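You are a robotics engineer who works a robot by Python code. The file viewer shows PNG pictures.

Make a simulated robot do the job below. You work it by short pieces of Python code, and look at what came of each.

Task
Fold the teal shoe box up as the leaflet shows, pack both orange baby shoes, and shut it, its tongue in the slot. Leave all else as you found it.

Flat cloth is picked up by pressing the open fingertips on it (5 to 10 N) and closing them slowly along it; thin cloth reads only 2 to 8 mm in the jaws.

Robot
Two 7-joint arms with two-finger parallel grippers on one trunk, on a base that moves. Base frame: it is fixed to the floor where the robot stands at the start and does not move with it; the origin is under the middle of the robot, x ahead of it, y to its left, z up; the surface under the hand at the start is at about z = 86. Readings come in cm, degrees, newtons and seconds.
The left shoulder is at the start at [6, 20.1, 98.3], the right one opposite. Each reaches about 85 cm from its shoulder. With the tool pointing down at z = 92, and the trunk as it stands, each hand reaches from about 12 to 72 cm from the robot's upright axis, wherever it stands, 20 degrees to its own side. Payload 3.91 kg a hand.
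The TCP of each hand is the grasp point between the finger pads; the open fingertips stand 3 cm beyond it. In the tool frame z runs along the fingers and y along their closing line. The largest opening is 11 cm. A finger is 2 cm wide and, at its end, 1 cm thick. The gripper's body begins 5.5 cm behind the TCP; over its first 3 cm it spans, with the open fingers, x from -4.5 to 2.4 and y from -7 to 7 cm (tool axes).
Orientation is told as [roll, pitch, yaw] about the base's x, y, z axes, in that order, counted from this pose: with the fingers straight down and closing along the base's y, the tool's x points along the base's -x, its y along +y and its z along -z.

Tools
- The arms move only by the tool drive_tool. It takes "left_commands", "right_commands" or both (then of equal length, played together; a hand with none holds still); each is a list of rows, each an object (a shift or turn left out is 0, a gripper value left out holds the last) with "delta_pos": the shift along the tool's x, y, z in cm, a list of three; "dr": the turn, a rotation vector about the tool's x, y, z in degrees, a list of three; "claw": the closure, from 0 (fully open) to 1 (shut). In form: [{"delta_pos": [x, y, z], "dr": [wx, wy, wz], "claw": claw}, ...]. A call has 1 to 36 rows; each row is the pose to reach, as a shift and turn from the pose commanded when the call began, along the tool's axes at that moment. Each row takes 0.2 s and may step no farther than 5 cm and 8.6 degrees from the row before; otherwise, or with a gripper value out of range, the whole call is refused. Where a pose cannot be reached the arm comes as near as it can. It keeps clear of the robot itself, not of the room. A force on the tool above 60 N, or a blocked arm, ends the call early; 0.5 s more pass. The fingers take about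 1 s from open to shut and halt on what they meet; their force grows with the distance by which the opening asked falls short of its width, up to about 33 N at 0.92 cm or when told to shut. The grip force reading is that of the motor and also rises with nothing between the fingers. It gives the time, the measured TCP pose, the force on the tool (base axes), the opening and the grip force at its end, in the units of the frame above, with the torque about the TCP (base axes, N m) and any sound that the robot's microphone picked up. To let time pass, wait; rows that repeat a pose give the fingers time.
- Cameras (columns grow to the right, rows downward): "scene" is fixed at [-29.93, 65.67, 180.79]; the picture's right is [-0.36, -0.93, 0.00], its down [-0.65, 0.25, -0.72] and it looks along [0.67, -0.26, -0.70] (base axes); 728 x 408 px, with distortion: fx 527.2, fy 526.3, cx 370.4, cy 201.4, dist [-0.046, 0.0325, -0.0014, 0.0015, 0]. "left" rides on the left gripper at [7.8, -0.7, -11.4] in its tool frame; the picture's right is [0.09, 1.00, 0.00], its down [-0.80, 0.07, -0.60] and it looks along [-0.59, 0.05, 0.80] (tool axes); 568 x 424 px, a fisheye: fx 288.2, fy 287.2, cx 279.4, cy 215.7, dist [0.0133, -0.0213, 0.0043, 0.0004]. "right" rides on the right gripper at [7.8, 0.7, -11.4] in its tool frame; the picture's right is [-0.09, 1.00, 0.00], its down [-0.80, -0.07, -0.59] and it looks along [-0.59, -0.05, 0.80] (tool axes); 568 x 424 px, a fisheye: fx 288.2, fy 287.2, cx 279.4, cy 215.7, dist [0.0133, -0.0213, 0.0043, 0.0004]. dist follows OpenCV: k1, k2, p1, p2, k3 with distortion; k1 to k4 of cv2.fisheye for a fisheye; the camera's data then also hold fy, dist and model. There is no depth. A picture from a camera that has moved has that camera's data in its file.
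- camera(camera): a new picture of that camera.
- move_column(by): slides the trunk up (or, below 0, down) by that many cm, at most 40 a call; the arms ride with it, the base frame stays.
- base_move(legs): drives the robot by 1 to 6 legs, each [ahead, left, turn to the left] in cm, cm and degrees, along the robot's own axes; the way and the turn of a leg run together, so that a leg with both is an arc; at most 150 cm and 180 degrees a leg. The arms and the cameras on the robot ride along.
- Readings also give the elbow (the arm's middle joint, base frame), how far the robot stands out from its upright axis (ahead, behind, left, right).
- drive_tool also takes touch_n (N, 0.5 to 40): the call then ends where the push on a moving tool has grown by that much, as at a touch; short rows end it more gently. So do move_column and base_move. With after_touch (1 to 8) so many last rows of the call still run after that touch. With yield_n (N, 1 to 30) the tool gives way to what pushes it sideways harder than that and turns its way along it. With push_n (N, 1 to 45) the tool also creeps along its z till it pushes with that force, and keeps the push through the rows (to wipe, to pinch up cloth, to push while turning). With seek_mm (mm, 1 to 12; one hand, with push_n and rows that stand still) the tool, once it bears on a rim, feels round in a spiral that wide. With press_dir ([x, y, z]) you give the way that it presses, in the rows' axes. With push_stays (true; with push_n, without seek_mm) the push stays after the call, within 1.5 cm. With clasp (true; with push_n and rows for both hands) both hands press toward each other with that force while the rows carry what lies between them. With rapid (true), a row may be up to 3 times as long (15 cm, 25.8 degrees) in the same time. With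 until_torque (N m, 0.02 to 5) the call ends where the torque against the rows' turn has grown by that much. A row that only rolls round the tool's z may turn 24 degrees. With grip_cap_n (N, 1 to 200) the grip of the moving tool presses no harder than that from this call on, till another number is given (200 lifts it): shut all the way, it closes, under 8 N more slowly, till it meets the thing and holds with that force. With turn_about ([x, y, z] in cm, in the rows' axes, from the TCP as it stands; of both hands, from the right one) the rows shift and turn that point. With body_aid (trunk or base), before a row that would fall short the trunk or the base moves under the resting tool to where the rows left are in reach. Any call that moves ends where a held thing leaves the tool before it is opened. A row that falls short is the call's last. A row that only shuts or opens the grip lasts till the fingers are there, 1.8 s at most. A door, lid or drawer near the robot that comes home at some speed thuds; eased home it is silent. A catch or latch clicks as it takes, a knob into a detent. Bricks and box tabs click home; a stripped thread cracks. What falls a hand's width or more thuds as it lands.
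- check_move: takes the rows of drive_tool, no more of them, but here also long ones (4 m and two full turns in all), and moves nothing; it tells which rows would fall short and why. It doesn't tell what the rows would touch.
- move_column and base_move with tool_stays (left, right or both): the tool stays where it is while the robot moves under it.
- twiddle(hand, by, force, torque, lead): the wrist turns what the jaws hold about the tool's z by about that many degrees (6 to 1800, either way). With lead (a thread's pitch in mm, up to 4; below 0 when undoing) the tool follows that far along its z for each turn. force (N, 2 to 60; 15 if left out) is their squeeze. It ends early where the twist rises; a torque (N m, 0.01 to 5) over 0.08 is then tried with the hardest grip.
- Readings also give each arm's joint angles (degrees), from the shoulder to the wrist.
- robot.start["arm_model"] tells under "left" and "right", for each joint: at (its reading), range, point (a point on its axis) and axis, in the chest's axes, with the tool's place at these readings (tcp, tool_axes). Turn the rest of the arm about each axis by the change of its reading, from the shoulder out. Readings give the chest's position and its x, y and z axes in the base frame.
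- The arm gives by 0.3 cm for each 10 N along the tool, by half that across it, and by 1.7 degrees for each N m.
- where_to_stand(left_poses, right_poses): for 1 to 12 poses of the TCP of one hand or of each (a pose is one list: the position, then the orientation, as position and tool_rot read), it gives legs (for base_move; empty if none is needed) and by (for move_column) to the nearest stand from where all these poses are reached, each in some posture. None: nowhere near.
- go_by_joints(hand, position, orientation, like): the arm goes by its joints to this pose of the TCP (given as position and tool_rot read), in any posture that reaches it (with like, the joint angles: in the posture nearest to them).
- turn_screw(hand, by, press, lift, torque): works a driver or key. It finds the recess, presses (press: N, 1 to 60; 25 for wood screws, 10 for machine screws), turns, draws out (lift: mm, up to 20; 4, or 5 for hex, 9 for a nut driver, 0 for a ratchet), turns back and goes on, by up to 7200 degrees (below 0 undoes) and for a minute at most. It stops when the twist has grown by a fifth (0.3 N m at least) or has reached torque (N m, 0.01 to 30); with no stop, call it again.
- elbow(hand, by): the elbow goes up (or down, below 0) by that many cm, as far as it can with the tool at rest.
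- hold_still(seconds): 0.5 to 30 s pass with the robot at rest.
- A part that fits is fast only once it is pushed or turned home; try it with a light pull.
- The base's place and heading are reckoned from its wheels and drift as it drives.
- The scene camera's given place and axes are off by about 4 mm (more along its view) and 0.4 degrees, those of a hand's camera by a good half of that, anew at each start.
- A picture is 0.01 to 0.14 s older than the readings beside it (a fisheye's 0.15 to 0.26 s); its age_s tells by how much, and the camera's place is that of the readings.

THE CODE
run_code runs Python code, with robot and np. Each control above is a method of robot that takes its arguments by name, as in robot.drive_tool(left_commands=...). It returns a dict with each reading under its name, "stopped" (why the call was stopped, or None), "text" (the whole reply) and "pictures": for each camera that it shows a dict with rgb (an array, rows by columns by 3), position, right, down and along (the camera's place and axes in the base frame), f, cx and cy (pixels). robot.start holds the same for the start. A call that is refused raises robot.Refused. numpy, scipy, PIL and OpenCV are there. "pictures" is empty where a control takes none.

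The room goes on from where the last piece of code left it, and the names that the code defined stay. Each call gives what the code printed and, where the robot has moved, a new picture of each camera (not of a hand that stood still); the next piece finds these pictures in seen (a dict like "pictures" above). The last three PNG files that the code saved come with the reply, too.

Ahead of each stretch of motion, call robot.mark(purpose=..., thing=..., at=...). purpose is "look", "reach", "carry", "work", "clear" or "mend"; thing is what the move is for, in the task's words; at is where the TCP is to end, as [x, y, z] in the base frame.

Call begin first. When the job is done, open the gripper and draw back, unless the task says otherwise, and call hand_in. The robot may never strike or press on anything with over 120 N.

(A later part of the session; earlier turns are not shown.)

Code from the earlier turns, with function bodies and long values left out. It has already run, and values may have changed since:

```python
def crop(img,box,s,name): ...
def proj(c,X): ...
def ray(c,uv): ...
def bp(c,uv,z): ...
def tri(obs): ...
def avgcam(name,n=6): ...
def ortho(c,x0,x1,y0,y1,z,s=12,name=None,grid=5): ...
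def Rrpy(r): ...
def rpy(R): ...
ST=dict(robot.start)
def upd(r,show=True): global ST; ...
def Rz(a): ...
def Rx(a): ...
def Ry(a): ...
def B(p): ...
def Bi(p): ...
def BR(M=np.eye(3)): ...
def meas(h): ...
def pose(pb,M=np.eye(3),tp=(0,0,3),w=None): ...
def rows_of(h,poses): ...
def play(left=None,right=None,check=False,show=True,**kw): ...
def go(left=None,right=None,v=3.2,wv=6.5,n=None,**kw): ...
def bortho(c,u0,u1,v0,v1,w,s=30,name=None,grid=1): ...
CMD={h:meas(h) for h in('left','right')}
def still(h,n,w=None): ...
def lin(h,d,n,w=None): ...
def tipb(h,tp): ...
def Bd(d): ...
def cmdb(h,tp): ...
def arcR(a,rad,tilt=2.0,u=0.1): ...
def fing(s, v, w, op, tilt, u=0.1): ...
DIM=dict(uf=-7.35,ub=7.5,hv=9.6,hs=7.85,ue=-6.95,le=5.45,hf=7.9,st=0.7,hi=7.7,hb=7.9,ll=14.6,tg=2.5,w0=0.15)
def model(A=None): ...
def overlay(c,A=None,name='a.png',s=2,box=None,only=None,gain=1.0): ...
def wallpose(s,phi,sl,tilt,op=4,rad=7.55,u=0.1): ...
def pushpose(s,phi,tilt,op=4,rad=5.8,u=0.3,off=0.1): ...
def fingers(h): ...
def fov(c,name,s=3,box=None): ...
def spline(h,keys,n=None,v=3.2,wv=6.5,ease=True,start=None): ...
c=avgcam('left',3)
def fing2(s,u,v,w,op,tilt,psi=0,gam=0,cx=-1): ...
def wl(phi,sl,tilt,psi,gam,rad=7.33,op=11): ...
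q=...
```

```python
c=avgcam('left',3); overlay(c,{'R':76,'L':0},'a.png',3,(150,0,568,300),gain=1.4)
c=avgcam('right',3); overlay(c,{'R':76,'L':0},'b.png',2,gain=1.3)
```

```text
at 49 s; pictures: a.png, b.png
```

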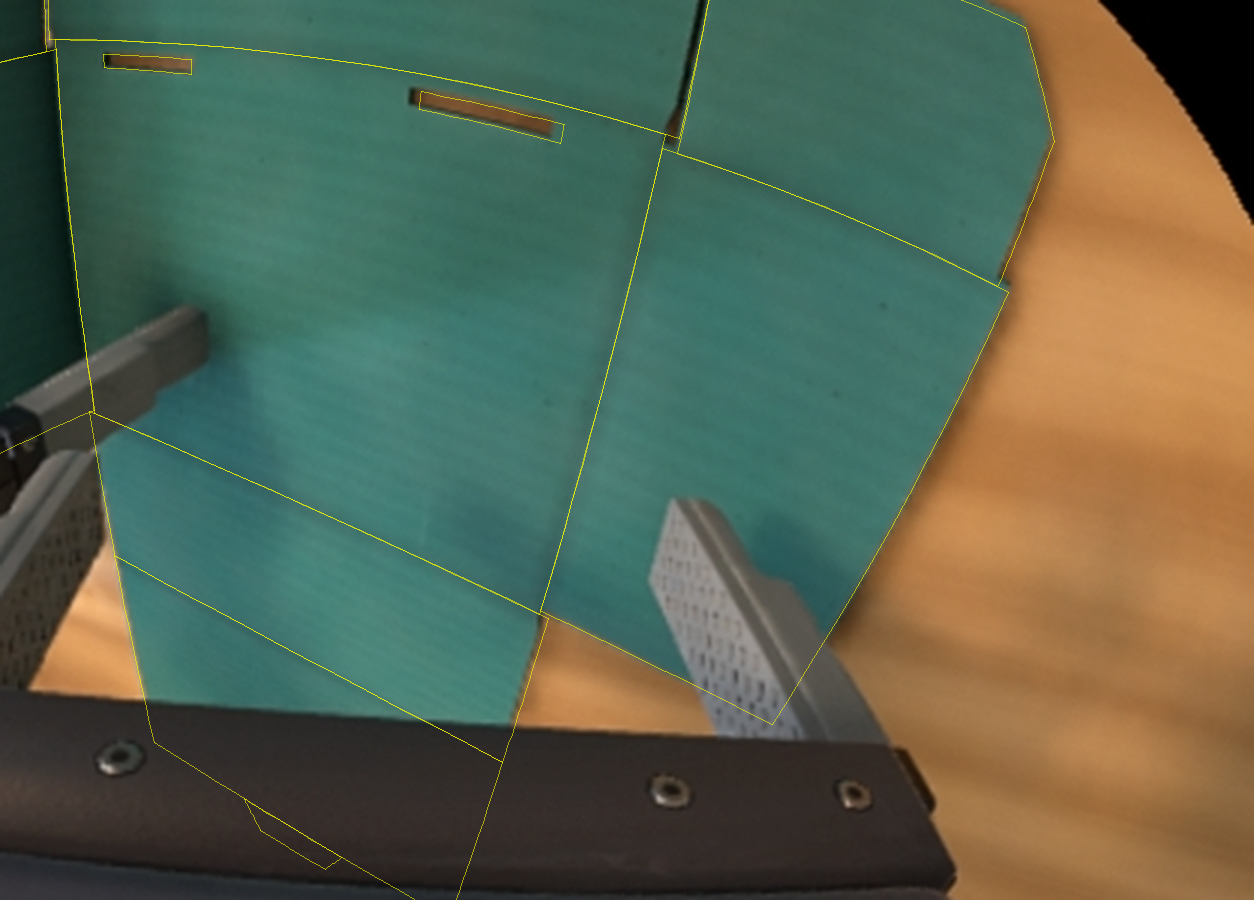

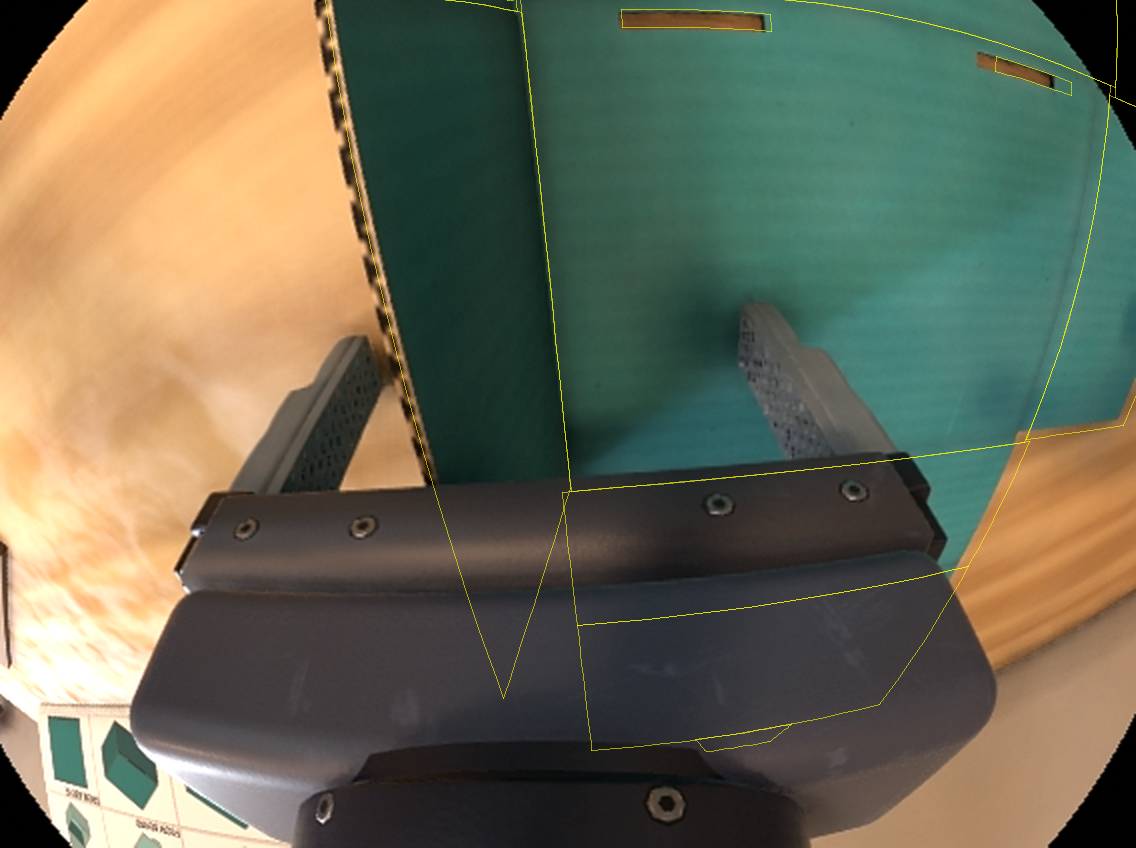

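```python
k=[fing(1,17.2,2.6,7.5,8,u=-0.2),fing(1,17.85,0.7,7.5,2.6,u=-0.2)]
robot.mark(purpose='mend',thing='teal shoe box: left side wall slipped off the finger',at=k[-1][0].tolist())
r=go(left=k,show=False)
print(tipb('left',(0,3.75,3)))
r=play(left=lin('left',Bd((0,0.0,-1.1)),7),touch_n=3)
print(tipb('left',(0,3.75,3)),tipb('left',(0,-3.75,3)))
c=avgcam('left',3); bortho(c,-8,8,6,22,0.25,60,'a.png')
```

```text
[-0.39 17.93  0.46]
left p [44.88, 59.87, 89.22] rot [-2.7, 0.2, 2.3] F [-0.1, -0.5, -0.1] M [-0.01, 0.0, -0.02] w 7.42 0.2
right p [48.61, 36.21, 89.07] rot [1.4, 0.2, 2.6] F [-3.3, -3.4, 15.3] M [0.45, 0.07, -0.04] w 10.95 0.1
t 52.6 stopped: stopped in row 6 (left hand): the force on the tool changed by as much as was asked; the commanded pose now lies on the row's line, as far along as the tool got ["left joints allow a turn about the tool's z of: [170.0, -210.0]", "stopped in row 6 (left hand): the force on the tool changed by as much as was asked; the commanded pose now lies on the row's line, as far along as the tool got"]
left box tip [-0.34 14.11  0.22] err [-0.12  0.    0.45]
[-0.32 17.85  0.05] [-0.35 10.36  0.4 ]
at 53 s; pictures: scene, left, a.png
```

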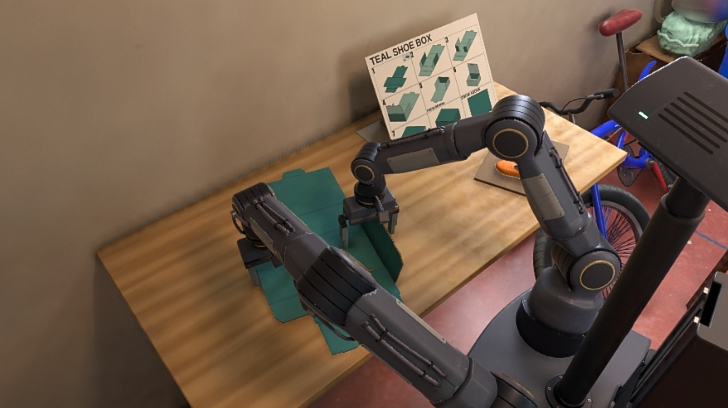

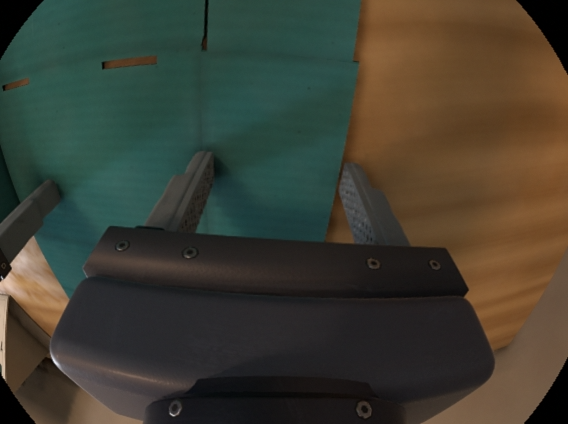

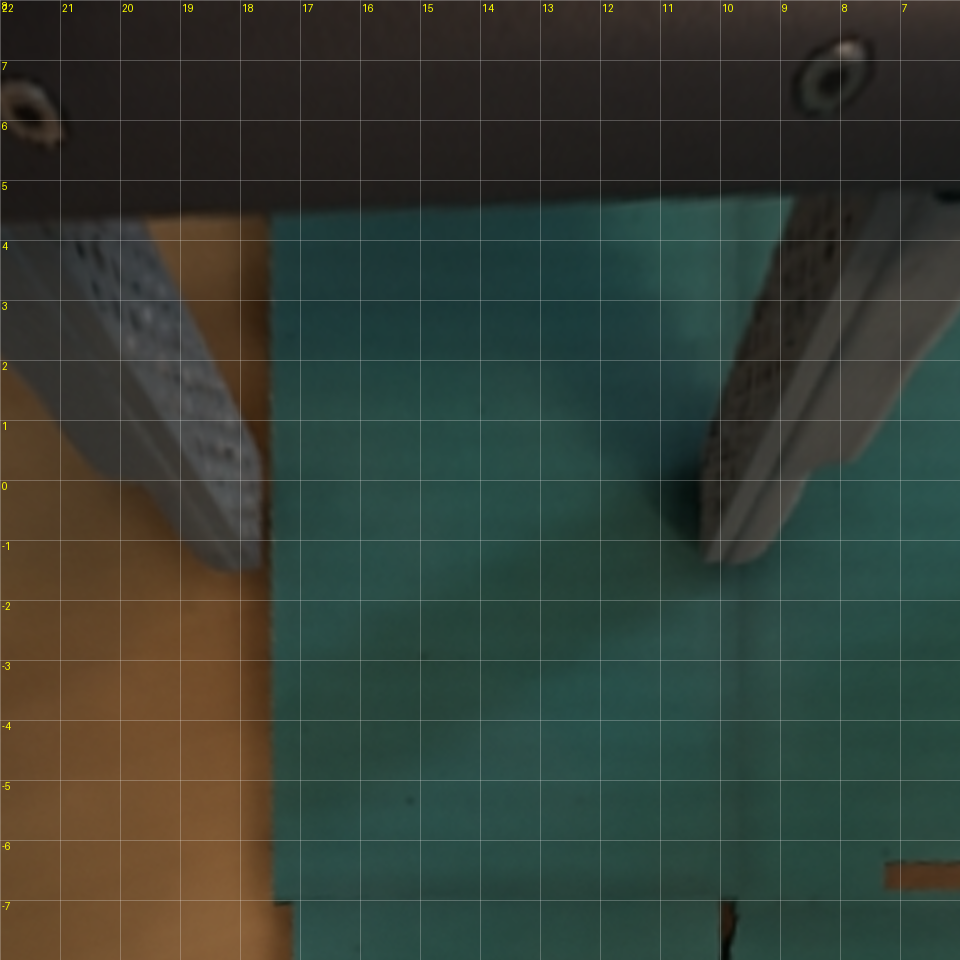

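```python
robot.mark(purpose='work',thing='teal shoe box: fold the left side wall up',at=B((0,11,8)).tolist())
q=lin('left',Bd((0,-0.9,-0.03)),4); r=play(left=q+[q[-1]])
t0=cmdb('left',(0,3.75,3)); print(t0,tipb('left',(0,3.75,3)))
c=avgcam('left',2); crop(c['rgb'],(300,130,420,230),8,'a.png')
if ST['left_wrist_force'][1]>5:
    rad=t0[1]-9.75
    def al(a,t): return fing(1,9.75+rad*np.cos(np.radians(a)),t0[2]+rad*np.sin(np.radians(a)),7.5,t,u=t0[0])
    r=play(left=[al(*a) for a in((1,2.6),(3,2.4),(7,1.5),(12,0),(18,-2),(24,-4),(30,-6),(36,-8),(40,-9.5),(42,-10))])
    print(tipb('left',(0,3.75,3)))
    c=avgcam('left',2); crop(c['rgb'],(300,130,420,230),8,'b.png'); c=avgcam('right',2); overlay(c,{'R':76,'L':40},'c.png',2,gain=1.3)
```

```text
left p [44.87, 59.52, 89.18] rot [-2.0, -0.1, 2.3] F [0.5, 9.1, 1.1] M [0.27, -0.05, -0.03] w 7.56 5.0
right p [48.61, 36.21, 89.07] rot [1.4, 0.2, 2.6] F [-2.3, -6.7, 16.2] M [0.51, 0.06, 0.01] w 10.92 0.1
t 53.6 stopped: None ["left joints allow a turn about the tool's z of: [170.0, -220.0]"]
left box tip [-0.35 13.8   0.18] err [-0.05  0.55 -0.01]
[-0.32 16.95  0.02] [-0.33 17.54  0.05]
left p [44.86, 57.09, 93.37] rot [10.8, -0.2, 2.6] F [-1.6, 10.5, 4.3] M [0.4, 0.05, 0.02] w 7.57 5.0
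right p [48.6, 36.18, 89.07] rot [1.4, 0.2, 2.6] F [-2.1, -5.3, 16.8] M [0.5, 0.07, 0.05] w 10.89 0.2
t 55.9 stopped: None ["left joints allow a turn about the tool's z of: [180.0, -220.0]"]
left box tip [-0.46 12.04  4.42] err [-0.18  0.58  0.23]
[-0.46 15.72  5.13]
at 56 s; pictures: scene, left, a.png, b.png, c.png
```

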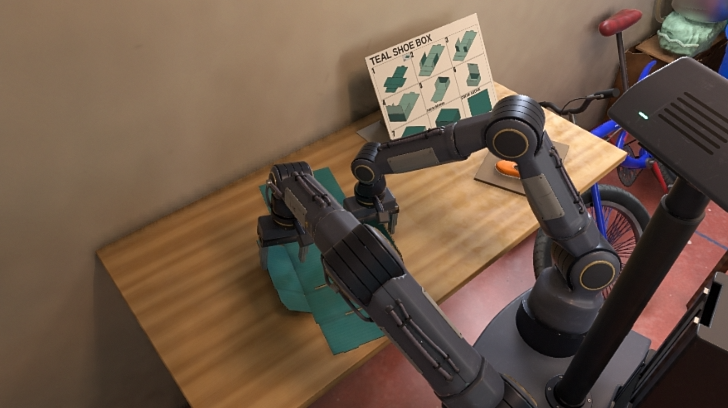

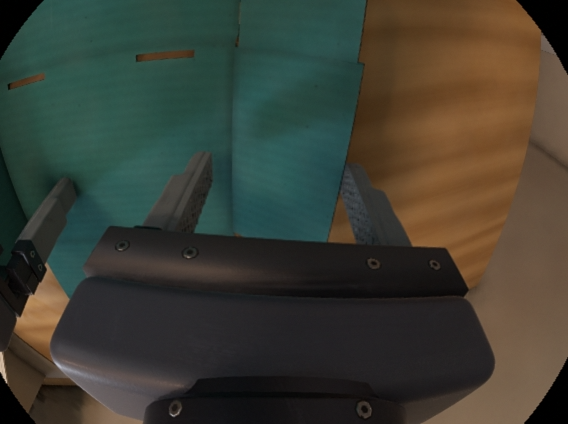

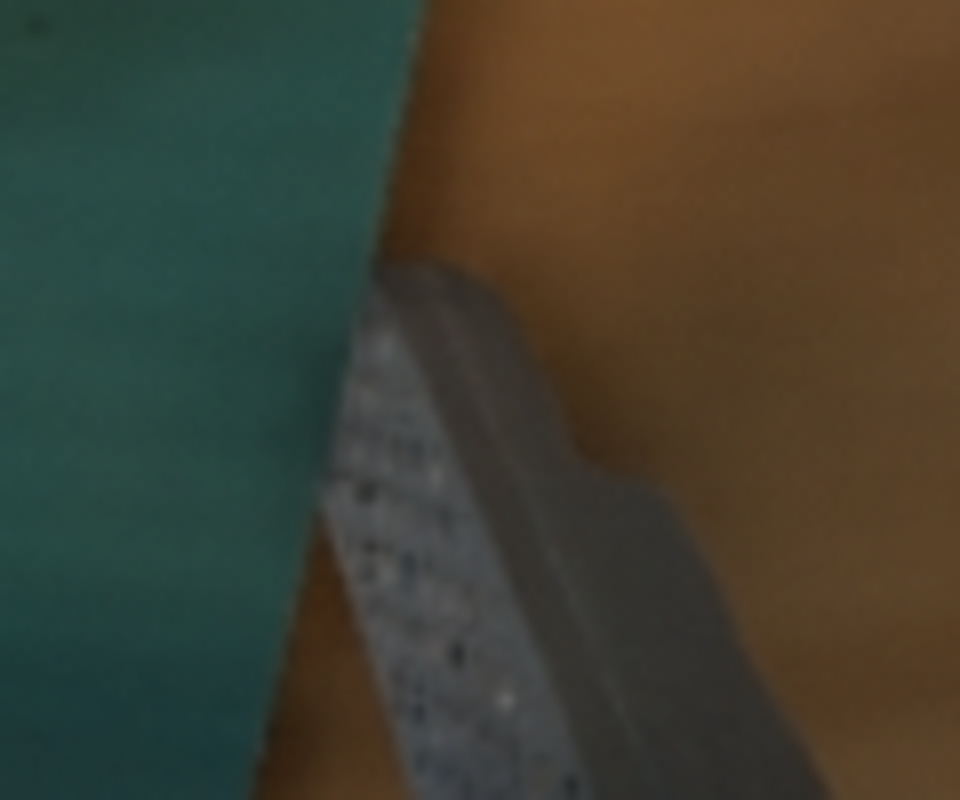

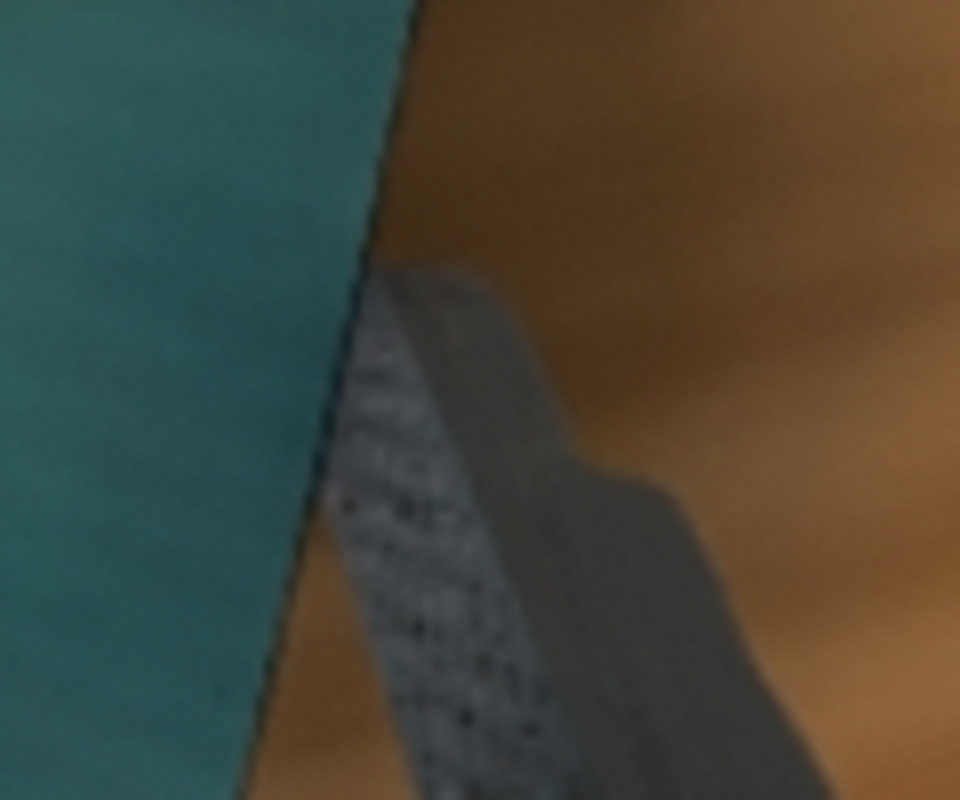

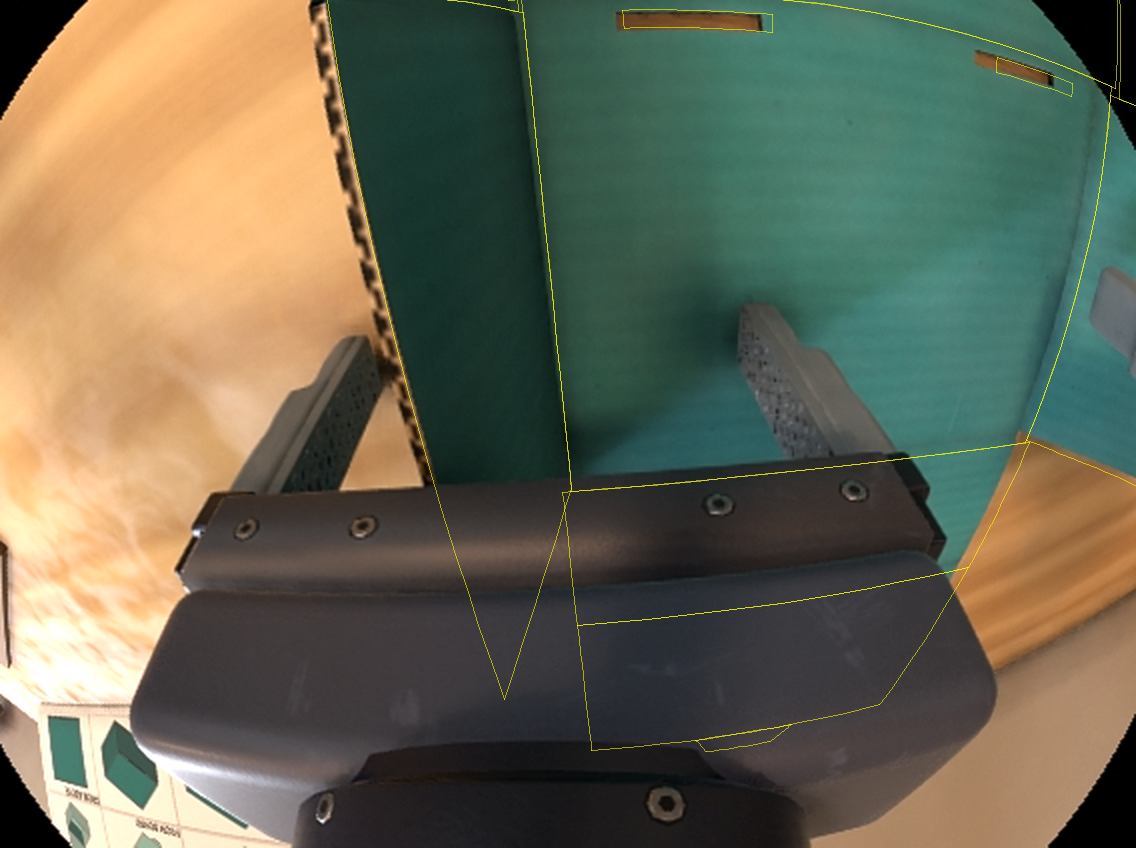

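```python
k=[fing(1,16.7,5.6,7.5,-6,u=-0.3),fing(1,18.3,3.6,5.5,4,u=-0.3),fing(1,18.2,0.6,4,14,u=-0.3)]
r=go(left=k,v=2.2)
print(tipb('left',(0,2,3)))
c=avgcam('right',2); overlay(c,{'R':75,'L':10},'c.png',4,(400,100,568,300),gain=1.3)
```

```text
left p [44.86, 62.72, 90.05] rot [-14.0, -0.1, 2.7] F [-0.1, -0.1, 0.3] M [-0.02, -0.03, 0.0] w 4.06 0.2
right p [48.61, 36.19, 89.07] rot [1.4, 0.2, 2.6] F [-1.6, -4.8, 15.2] M [0.45, 0.08, 0.02] w 10.89 0.1
t 58.0 stopped: None ["left joints allow a turn about the tool's z of: [160.0, -210.0]"]
left box tip [-0.21 16.37  1.14] err [0.08 0.12 0.06]
[-0.21 18.31  0.66]
at 58 s; pictures: scene, left, c.png
```

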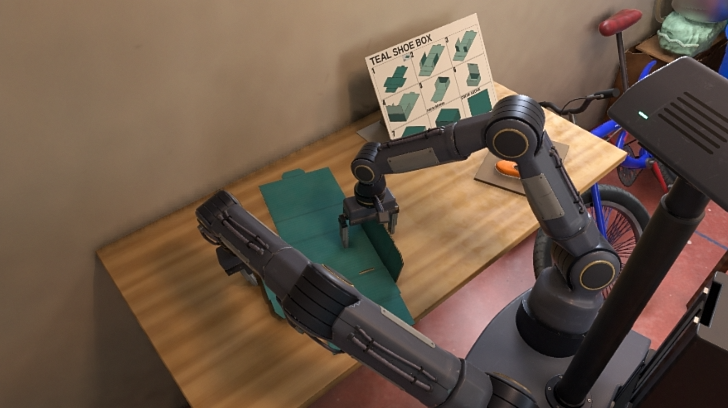

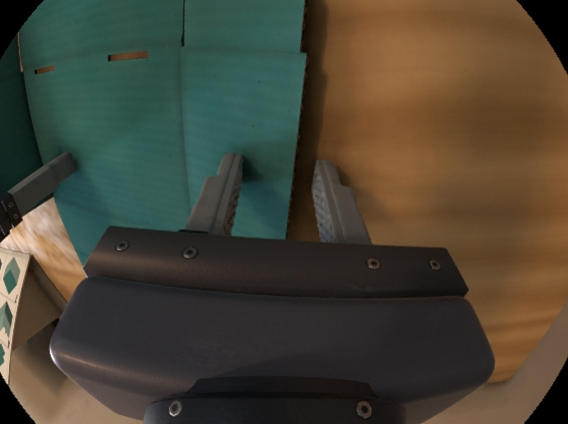

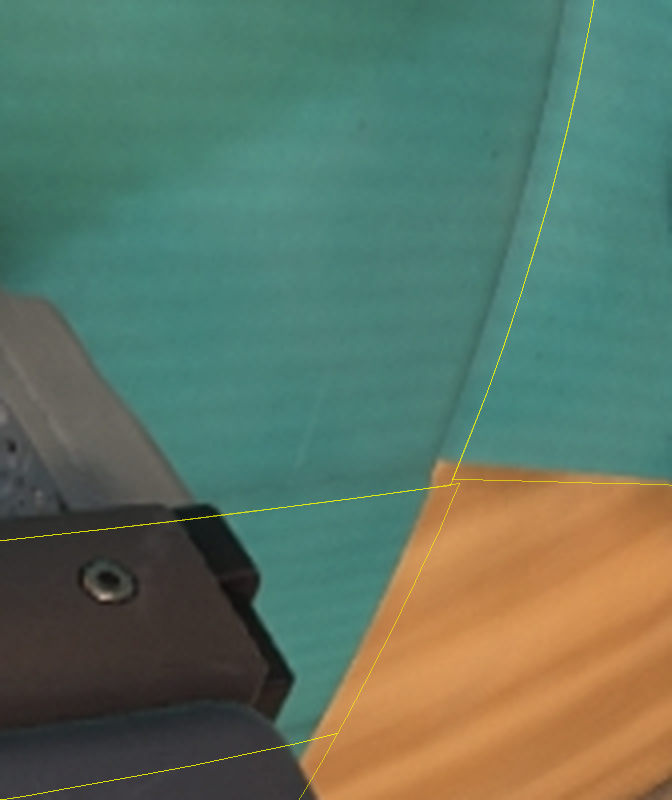

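```python
HV={-1:9.55,1:9.7}
def wallpose(s,phi,sl,tilt,op=4,rad=7.4,u=-0.3):
    p=np.radians(phi);t=np.radians(tilt)
    return fing(s,HV[s]+rad*np.cos(p)-sl*np.sin(t),0.0+rad*np.sin(p)-sl*np.cos(t),op,tilt,u)
def pushpose(s,phi,tilt,op=4,rad=5.8,u=-0.3,off=0.1):
    p=np.radians(phi); return fing(s,HV[s]+rad*np.cos(p)+off*np.sin(p),0.2+rad*np.sin(p)-0.2*np.cos(p),op,tilt,u)
q=[fing(1,17.3,0.6,4,15,-0.3)]+[wallpose(1,*a) for a in((13.5,1.1,17),(17,1.1,20),(23,1.1,24),(30,1.1,28),(38,1.2,30),(46,1.35,30),(54,1.5,30))]
q+=[pushpose(1,a,t) for a,t in((63,30),(73,29),(84,28),(95,27),(106,26),(116,25),(124,24),(128,24))]
r=play(left=q)
q=[pushpose(1,a,24) for a in(132,136,140,143,146,149,152)]
r=play(left=q,touch_n=8)
print(tipb('left',(0,2,3)))
c=avgcam('right',2); overlay(c,{'R':75,'L':140},'c.png',2,gain=1.3)
```

```text
left p [45.17, 51.51, 94.5] rot [-23.9, -0.3, 2.7] F [-0.4, 1.1, 1.8] M [0.05, 0.04, 0.01] w 4.06 0.7
right p [48.61, 36.2, 89.07] rot [1.4, 0.2, 2.6] F [-2.4, -3.2, 16.1] M [0.49, 0.07, -0.01] w 10.92 0.0
t 61.4 stopped: None ["left joints allow a turn about the tool's z of: [180.0, -200.0]"]
left box tip [-0.4   4.67  5.76] err [-0.13  0.28  0.05]
left p [45.28, 50.07, 93.29] rot [-23.7, -0.4, 2.7] F [0.2, 2.4, 2.3] M [0.13, 0.04, 0.03] w 4.09 1.0
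right p [48.61, 36.2, 89.07] rot [1.4, 0.2, 2.6] F [-2.5, -5.0, 15.7] M [0.48, 0.07, 0.0] w 10.92 0.1
t 63.7 stopped: stopped in row 7 (left hand): the force on the tool changed by as much as was asked; the commanded pose now lies on the row's line, as far along as the tool got ["left joints allow a turn about the tool's z of: [180.0, -200.0]", "stopped in row 7 (left hand): the force on the tool changed by as much as was asked; the commanded pose now lies on the row's line, as far along as the tool got"]
left box tip [-0.35  3.24  4.54] err [-0.09  0.42  0.64]
[-0.35  5.07  3.74]
at 64 s; pictures: scene, left, c.png
```

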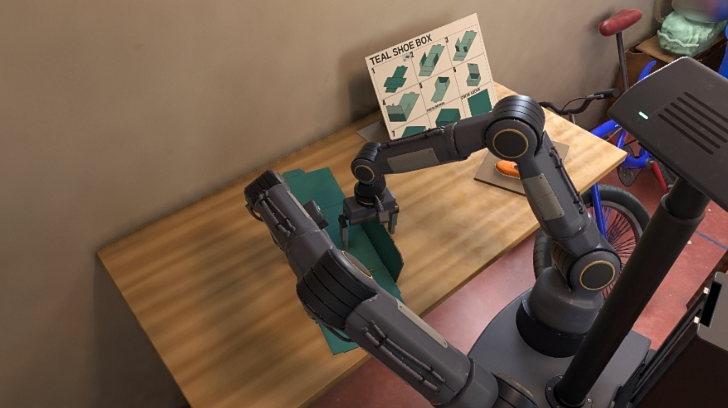

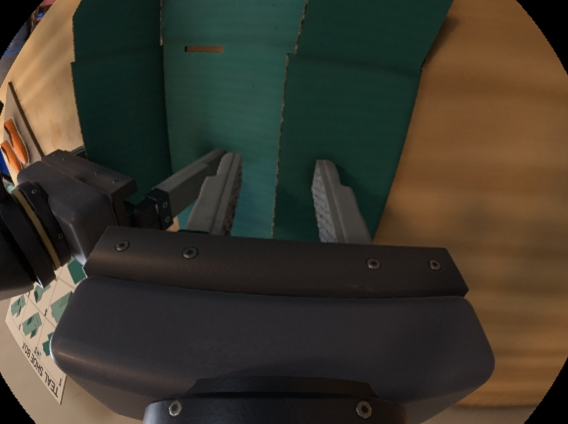

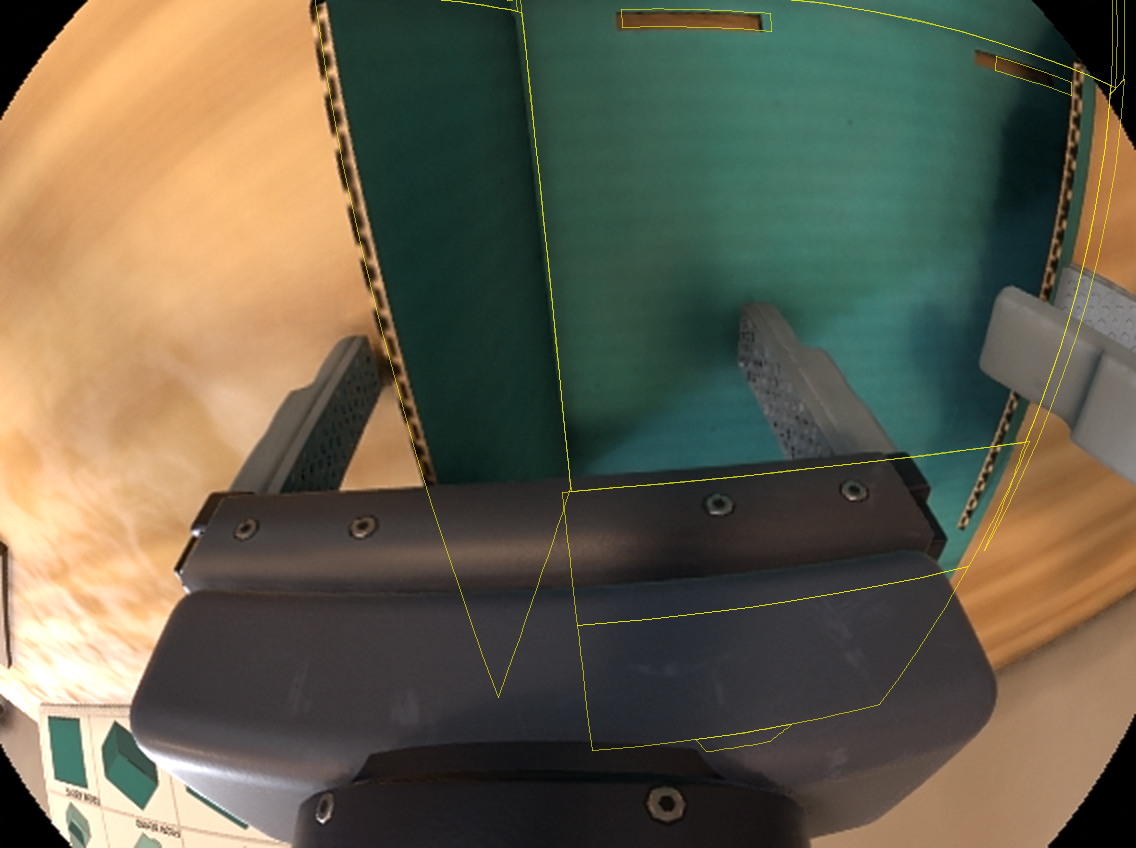

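```python
r=upd(robot.hold_still(seconds=7))
def earpose(s,e,wall=87,op=None,d=4.1,h=4.2,ue=-7.05,hv=None,flip=0):
    hv=HV[s] if hv is None else hv
    Mw=Rx(-s*(90-wall)); Me=Mw@Rz(s*e)
    p=np.array([ue,s*hv,0.25])+Me@np.array([-d,s*0.1,h])
    return pose(p,Me@Rz(flip),w=op)
k=[pushpose(1,118,20,4),pose((-4,9.9,5.4),Rx(-8),w=6),earpose(1,0,op=6)]
robot.mark(purpose='reach',thing='teal shoe box: left ear',at=k[-1][0].tolist())
q=spline('left',k,v=2.5); r=play(left=q+[q[-1]])
c=avgcam('left',2); overlay(c,{'R':74,'L':80},'a.png',2,gain=1.3)
```

```text
left p [45.28, 50.08, 93.3] rot [-23.8, -0.4, 2.7] F [-0.4, 3.2, 2.6] M [0.1, 0.01, 0.0] w 4.09 0.8
right p [48.62, 36.2, 89.07] rot [1.4, 0.2, 2.6] F [-2.6, -4.6, 15.4] M [0.45, 0.1, -0.01] w 10.93 0.1
t 70.7 stopped: None []
left p [34.19, 55.43, 93.2] rot [-3.1, 0.3, 2.6] F [-0.1, -0.7, -0.3] M [-0.02, 0.01, 0.03] w 6.01 0.0
right p [48.62, 36.21, 89.07] rot [1.4, 0.2, 2.6] F [-2.3, -4.8, 16.2] M [0.49, 0.08, -0.01] w 10.94 0.1
t 73.0 stopped: None ["left joints allow a turn about the tool's z of: [180.0, -240.0]"]
left box tip [-11.22  10.14   4.2 ] err [-0.06  0.12 -0.23]
at 73 s; pictures: scene, left, a.png
```

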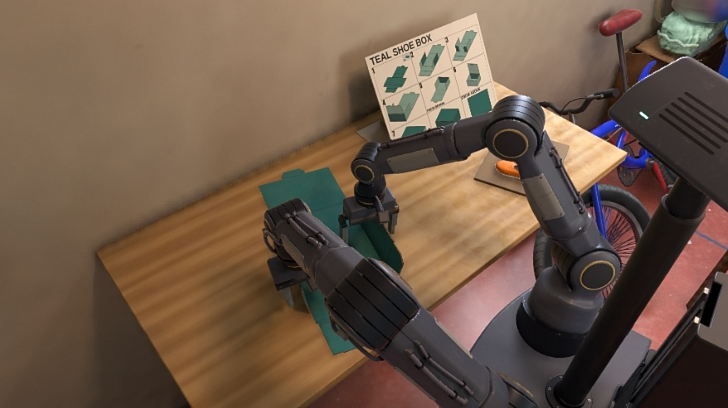

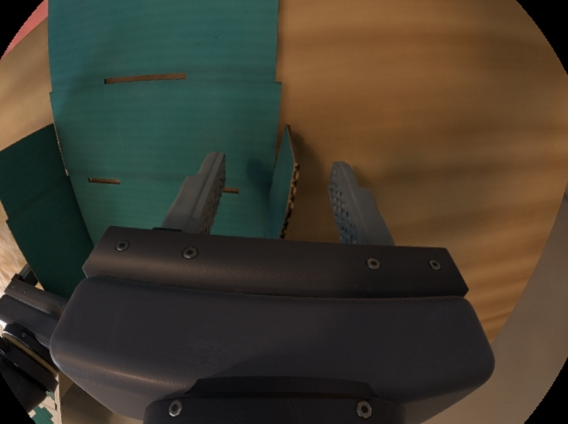

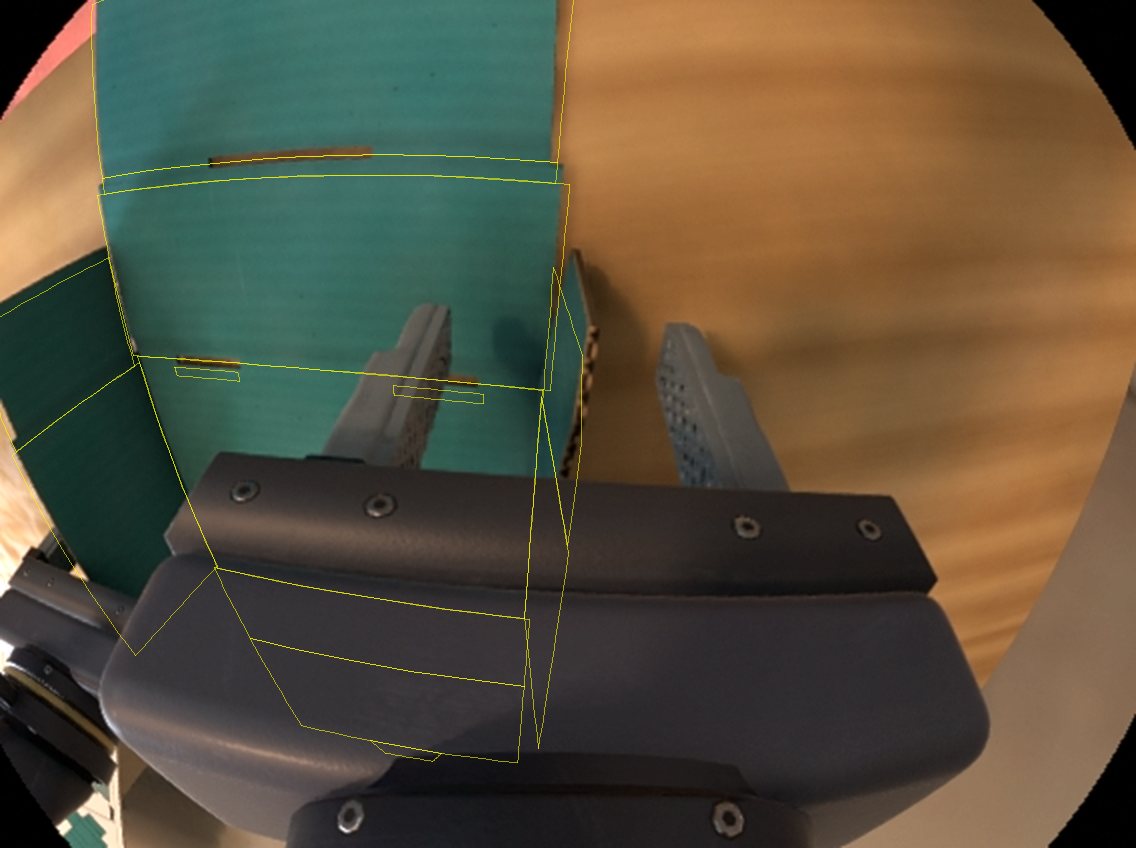

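```python
def cam(name,n=2):
    c=avgcam(name,n)
    if name!='scene':
        p,R=meas(name); c['position']=c['position']-0.3*R[:,2]+np.array([0,0,0.3])+0.14*c['right']
    return c
DIM.update(uf=-7.3,ub=7.7,hv=9.65,hs=7.95,ue=-7.0,le=5.5,hf=7.95,st=0.7,hi=7.75,hb=8.0,ll=14.8,w0=0.25)
c=cam('left'); overlay(c,{'R':74,'L':80,'eL':-5},'a.png',2,gain=1.3); fov(c,'c.png',3,(150,100,420,260))
c=cam('right'); overlay(c,{'R':74,'L':80},'b.png',2,gain=1.3)
```

```text
at 73 s; pictures: a.png, c.png, b.png
```

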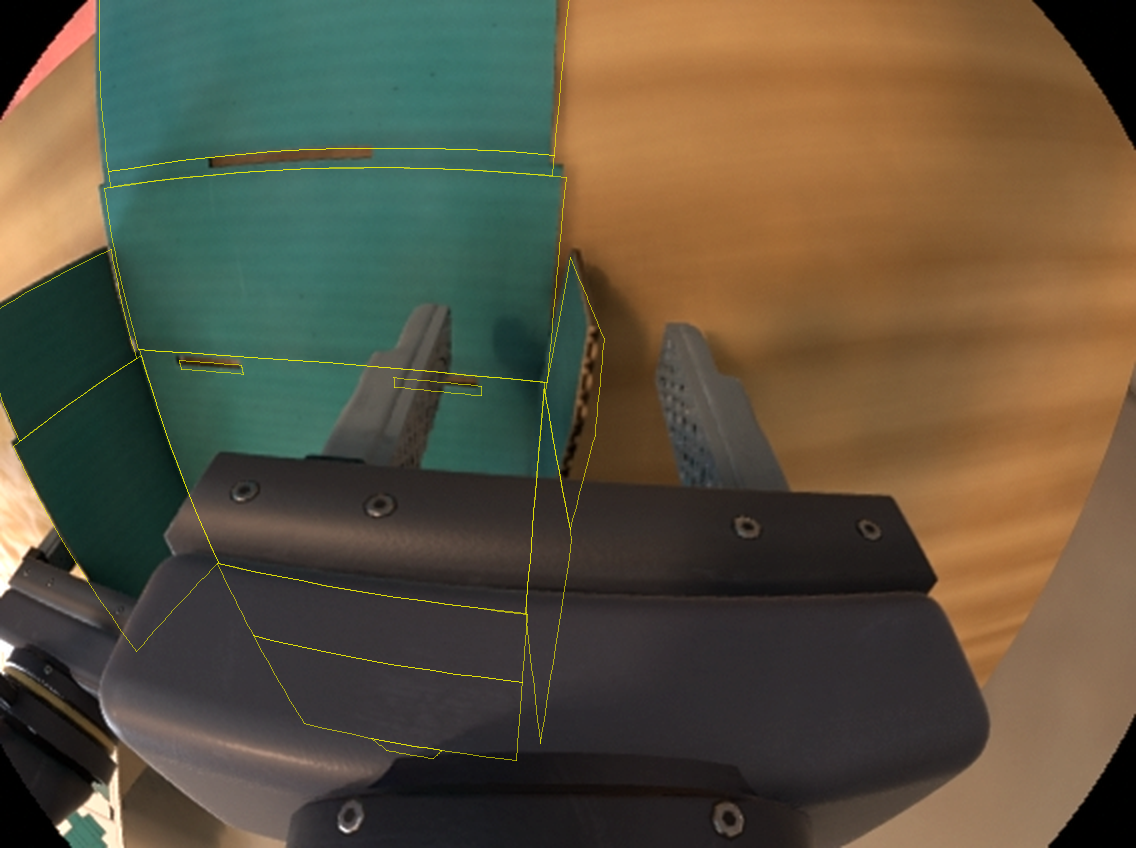

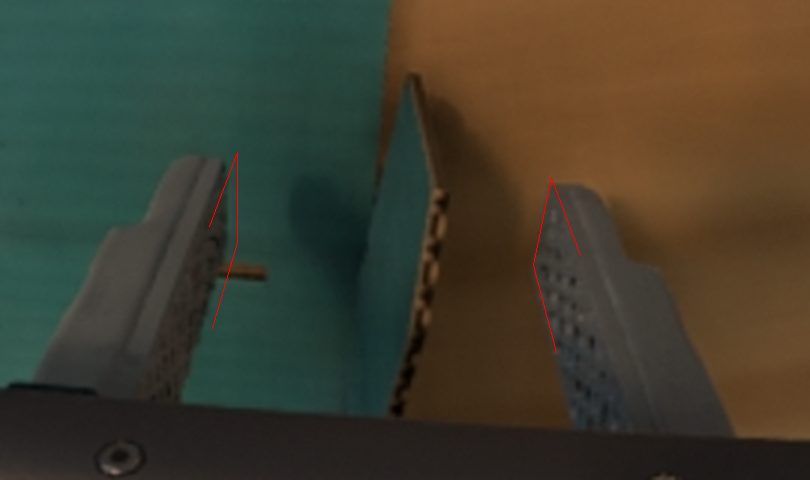

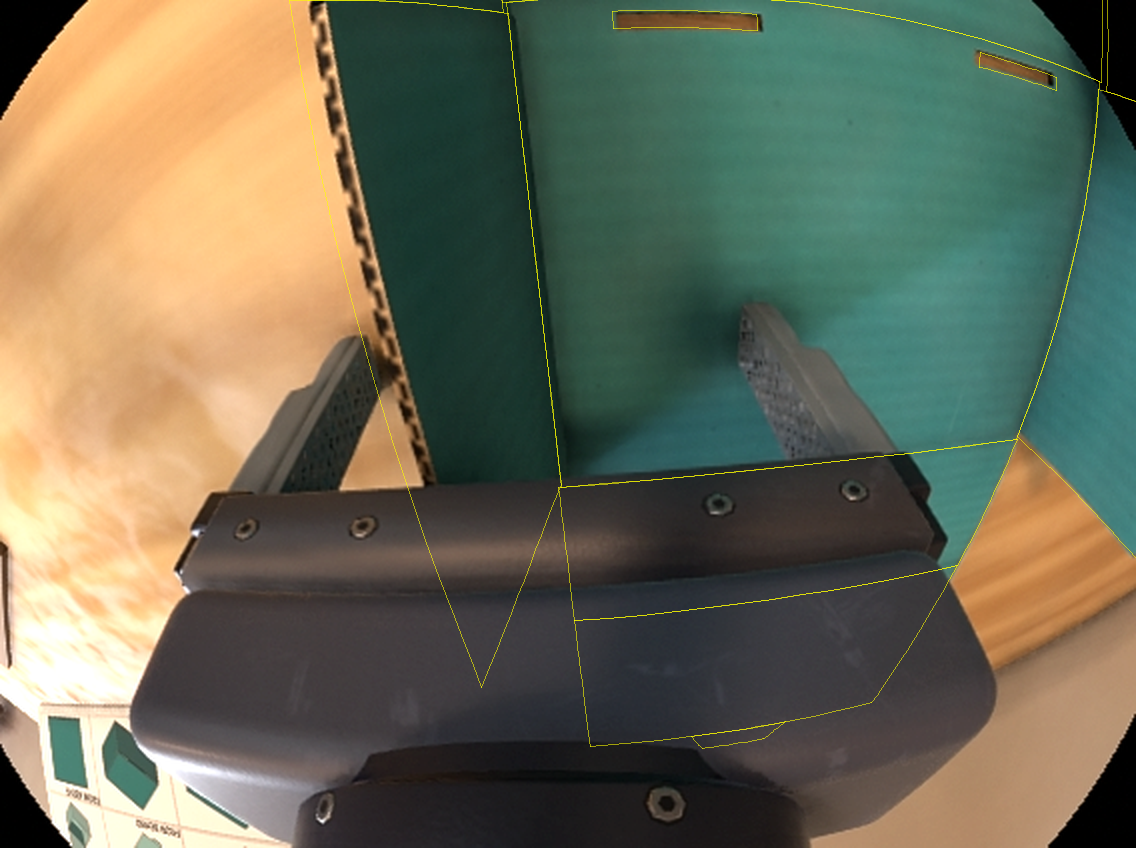

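```python
def earpose(s,e,wall=87,op=None,d=4.0,h=4.2,ue=-7.1,hv=9.62,flip=0):
    Mw=Rx(-s*(90-wall)); Me=Mw@Rz(s*e)
    p=np.array([ue,s*hv,0.25])+Me@np.array([-d,0,h])
    return pose(p,Me@Rz(flip),w=op)
robot.mark(purpose='work',thing='teal shoe box: fold the left ear in',at=earpose(1,145)[0].tolist())
rr=play(left=[earpose(1,e,op=0) for e in np.arange(0,156,7.)],check=True)
if 'every row' in rr['text']:
    r=play(left=[earpose(1,0,op=o) for o in(4,2,1,0,0,0)],grip_cap_n=16)
    r=play(left=[earpose(1,e,op=0) for e in [3,9]+list(np.arange(16,101,7.5))+[102]])
    c=cam('right'); overlay(c,{'R':76,'L':87,'eL':100},'b.png',2,gain=1.3)
```

```text
every row is in reach
left p [34.42, 55.22, 93.31] rot [-3.1, 0.4, 2.5] F [0.3, 1.6, 2.0] M [0.05, 0.0, 0.01] w 0.21 17.1
right p [48.61, 36.22, 89.07] rot [1.4, 0.2, 2.6] F [-2.1, -3.8, 15.6] M [0.45, 0.07, -0.01] w 10.95 0.2
t 77.1 stopped: None ["left joints allow a turn about the tool's z of: [180.0, -240.0]"]
left box tip [-11.01   9.92   4.31] err [ 0.11  0.09 -0.13]
left p [39.19, 51.43, 93.41] rot [0.7, 2.9, 104.7] F [0.0, 2.4, -2.2] M [0.08, 0.01, -0.05] w 0.21 17.6
right p [48.61, 36.24, 89.07] rot [1.4, 0.2, 2.7] F [-2.4, -3.0, 16.1] M [0.49, 0.08, 0.07] w 11.0 0.1
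t 80.5 stopped: None ["left joints allow a turn about the tool's z of: [290.0, -130.0]"]
left box tip [-6.39  5.92  4.41] err [-0.12 -0.02 -0.23]
at 80 s; pictures: scene, left, b.png
```

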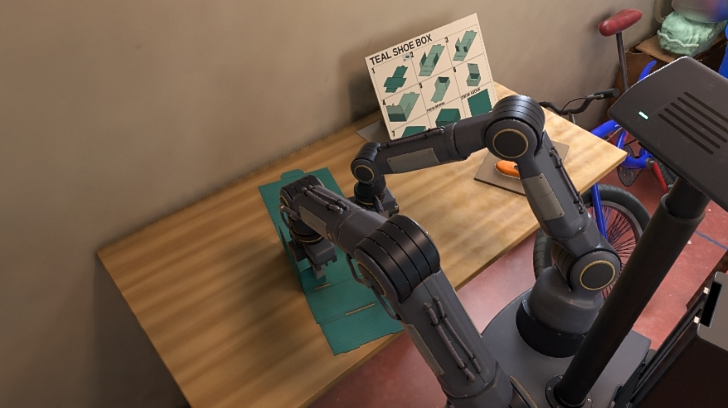

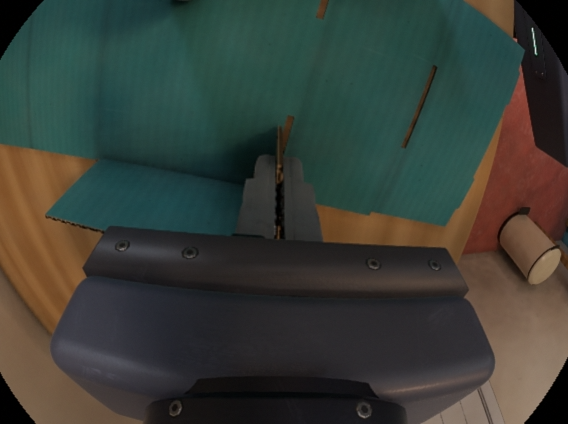

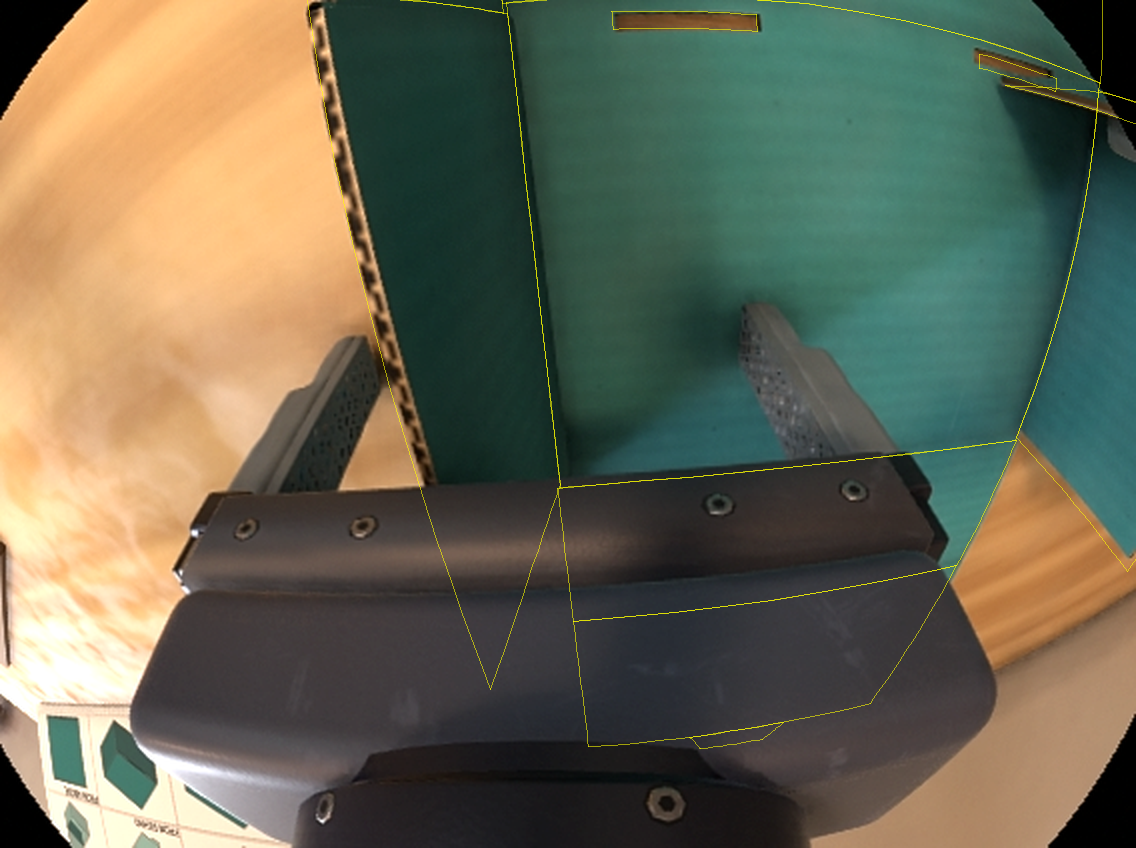

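```python
r=play(left=[earpose(1,e,op=0) for e in [107,114,121,128,134,139,143,145,146]],until_torque=0.6)
r=upd(robot.hold_still(seconds=3))
```

```text
left p [41.62, 53.23, 93.38] rot [2.6, 1.8, 148.2] F [-4.1, 2.6, 1.9] M [0.19, -0.15, -0.02] w 0.23 17.3
right p [48.61, 36.24, 89.07] rot [1.4, 0.2, 2.6] F [-1.7, -2.4, 15.2] M [0.42, 0.05, -0.01] w 11.01 0.1
t 82.4 stopped: None ["left joints allow a turn about the tool's z of: [330.0, -80.0]"]
left box tip [-3.88  7.6   4.38] err [-0.1  -0.   -0.18]
left p [41.64, 53.25, 93.38] rot [2.6, 1.8, 148.3] F [-3.2, 2.4, 1.5] M [0.16, -0.08, -0.01] w 0.23 16.6
right p [48.62, 36.24, 89.07] rot [1.4, 0.2, 2.6] F [-2.2, -2.6, 15.7] M [0.44, 0.07, 0.03] w 11.0 0.0
t 85.5 stopped: None []
at 85 s; pictures: scene, left
```

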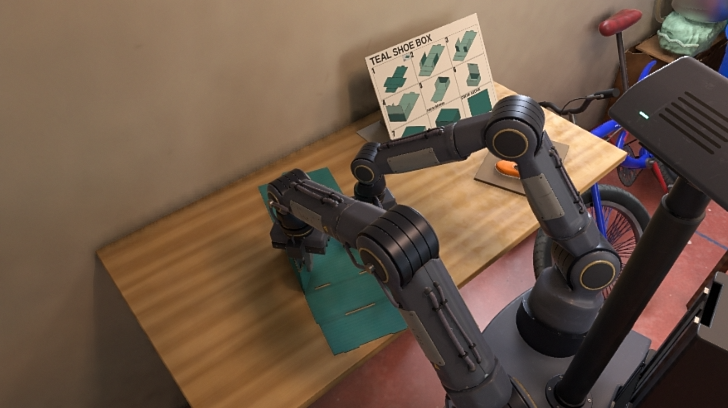

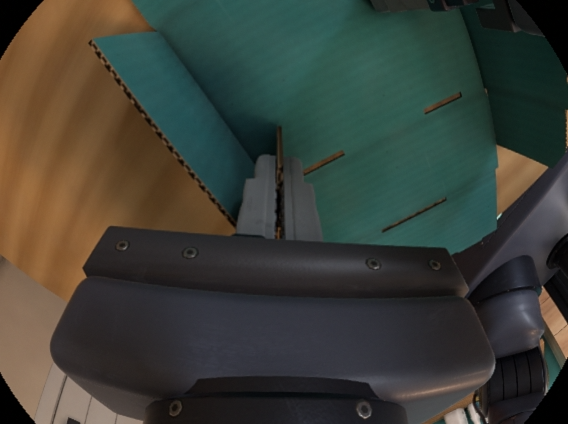

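```python
k=[earpose(1,130,op=0),earpose(1,115,op=0.3),earpose(1,97,op=2.5),earpose(1,82,op=3,d=5,h=8.3),pose((-2,5,8),Rz(45),w=2.5),pose((3.8,6.3,3.5),Rz(8),w=2),pose((4.3,6.5,1.1),Rz(0),w=2)]
robot.mark(purpose='reach',thing='teal shoe box: its floor, to hold it',at=k[-1][0].tolist())
rr=go(left=k,wv=7.3,check=True)
if 'every row' in rr['text']:
    r=go(left=k,wv=7.3)
    robot.mark(purpose='work',thing='teal shoe box: hold its floor down',at=k[-1][0].tolist())
    r=play(left=still('left',7),push_n=16,push_stays=True)
    c=cam('left'); overlay(c,{'R':76,'L':81,'eL':80},'b.png',2,gain=1.3)
```

```text
every row is in reach
left p [49.95, 52.34, 89.8] rot [-0.3, 0.1, 2.6] F [0.6, 0.5, -0.4] M [0.01, 0.0, 0.04] w 2.11 0.0
right p [48.59, 36.22, 89.21] rot [1.3, 0.1, 2.6] F [-1.9, -2.1, 15.4] M [0.41, 0.04, -0.1] w 11.01 0.1
t 90.9 stopped: None ["left joints allow a turn about the tool's z of: [180.0, -190.0]"]
left box tip [4.39 6.48 0.8 ] err [ 0.1  0.  -0.3]
left p [49.86, 52.27, 89.23] rot [-0.2, -0.1, 2.7] F [-3.5, -1.5, 15.0] M [0.03, 0.15, -0.01] w 2.1 0.1
right p [48.58, 36.22, 89.21] rot [1.3, -0.1, 2.6] F [0.4, -1.7, 17.5] M [0.34, 0.07, -0.04] w 11.01 0.2
t 92.5 stopped: None ["left joints allow a turn about the tool's z of: [180.0, -200.0]"]
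left box tip [4.31 6.42 0.23] err [ 0.01 -0.07 -0.87]
at 93 s; pictures: scene, left, b.png
```

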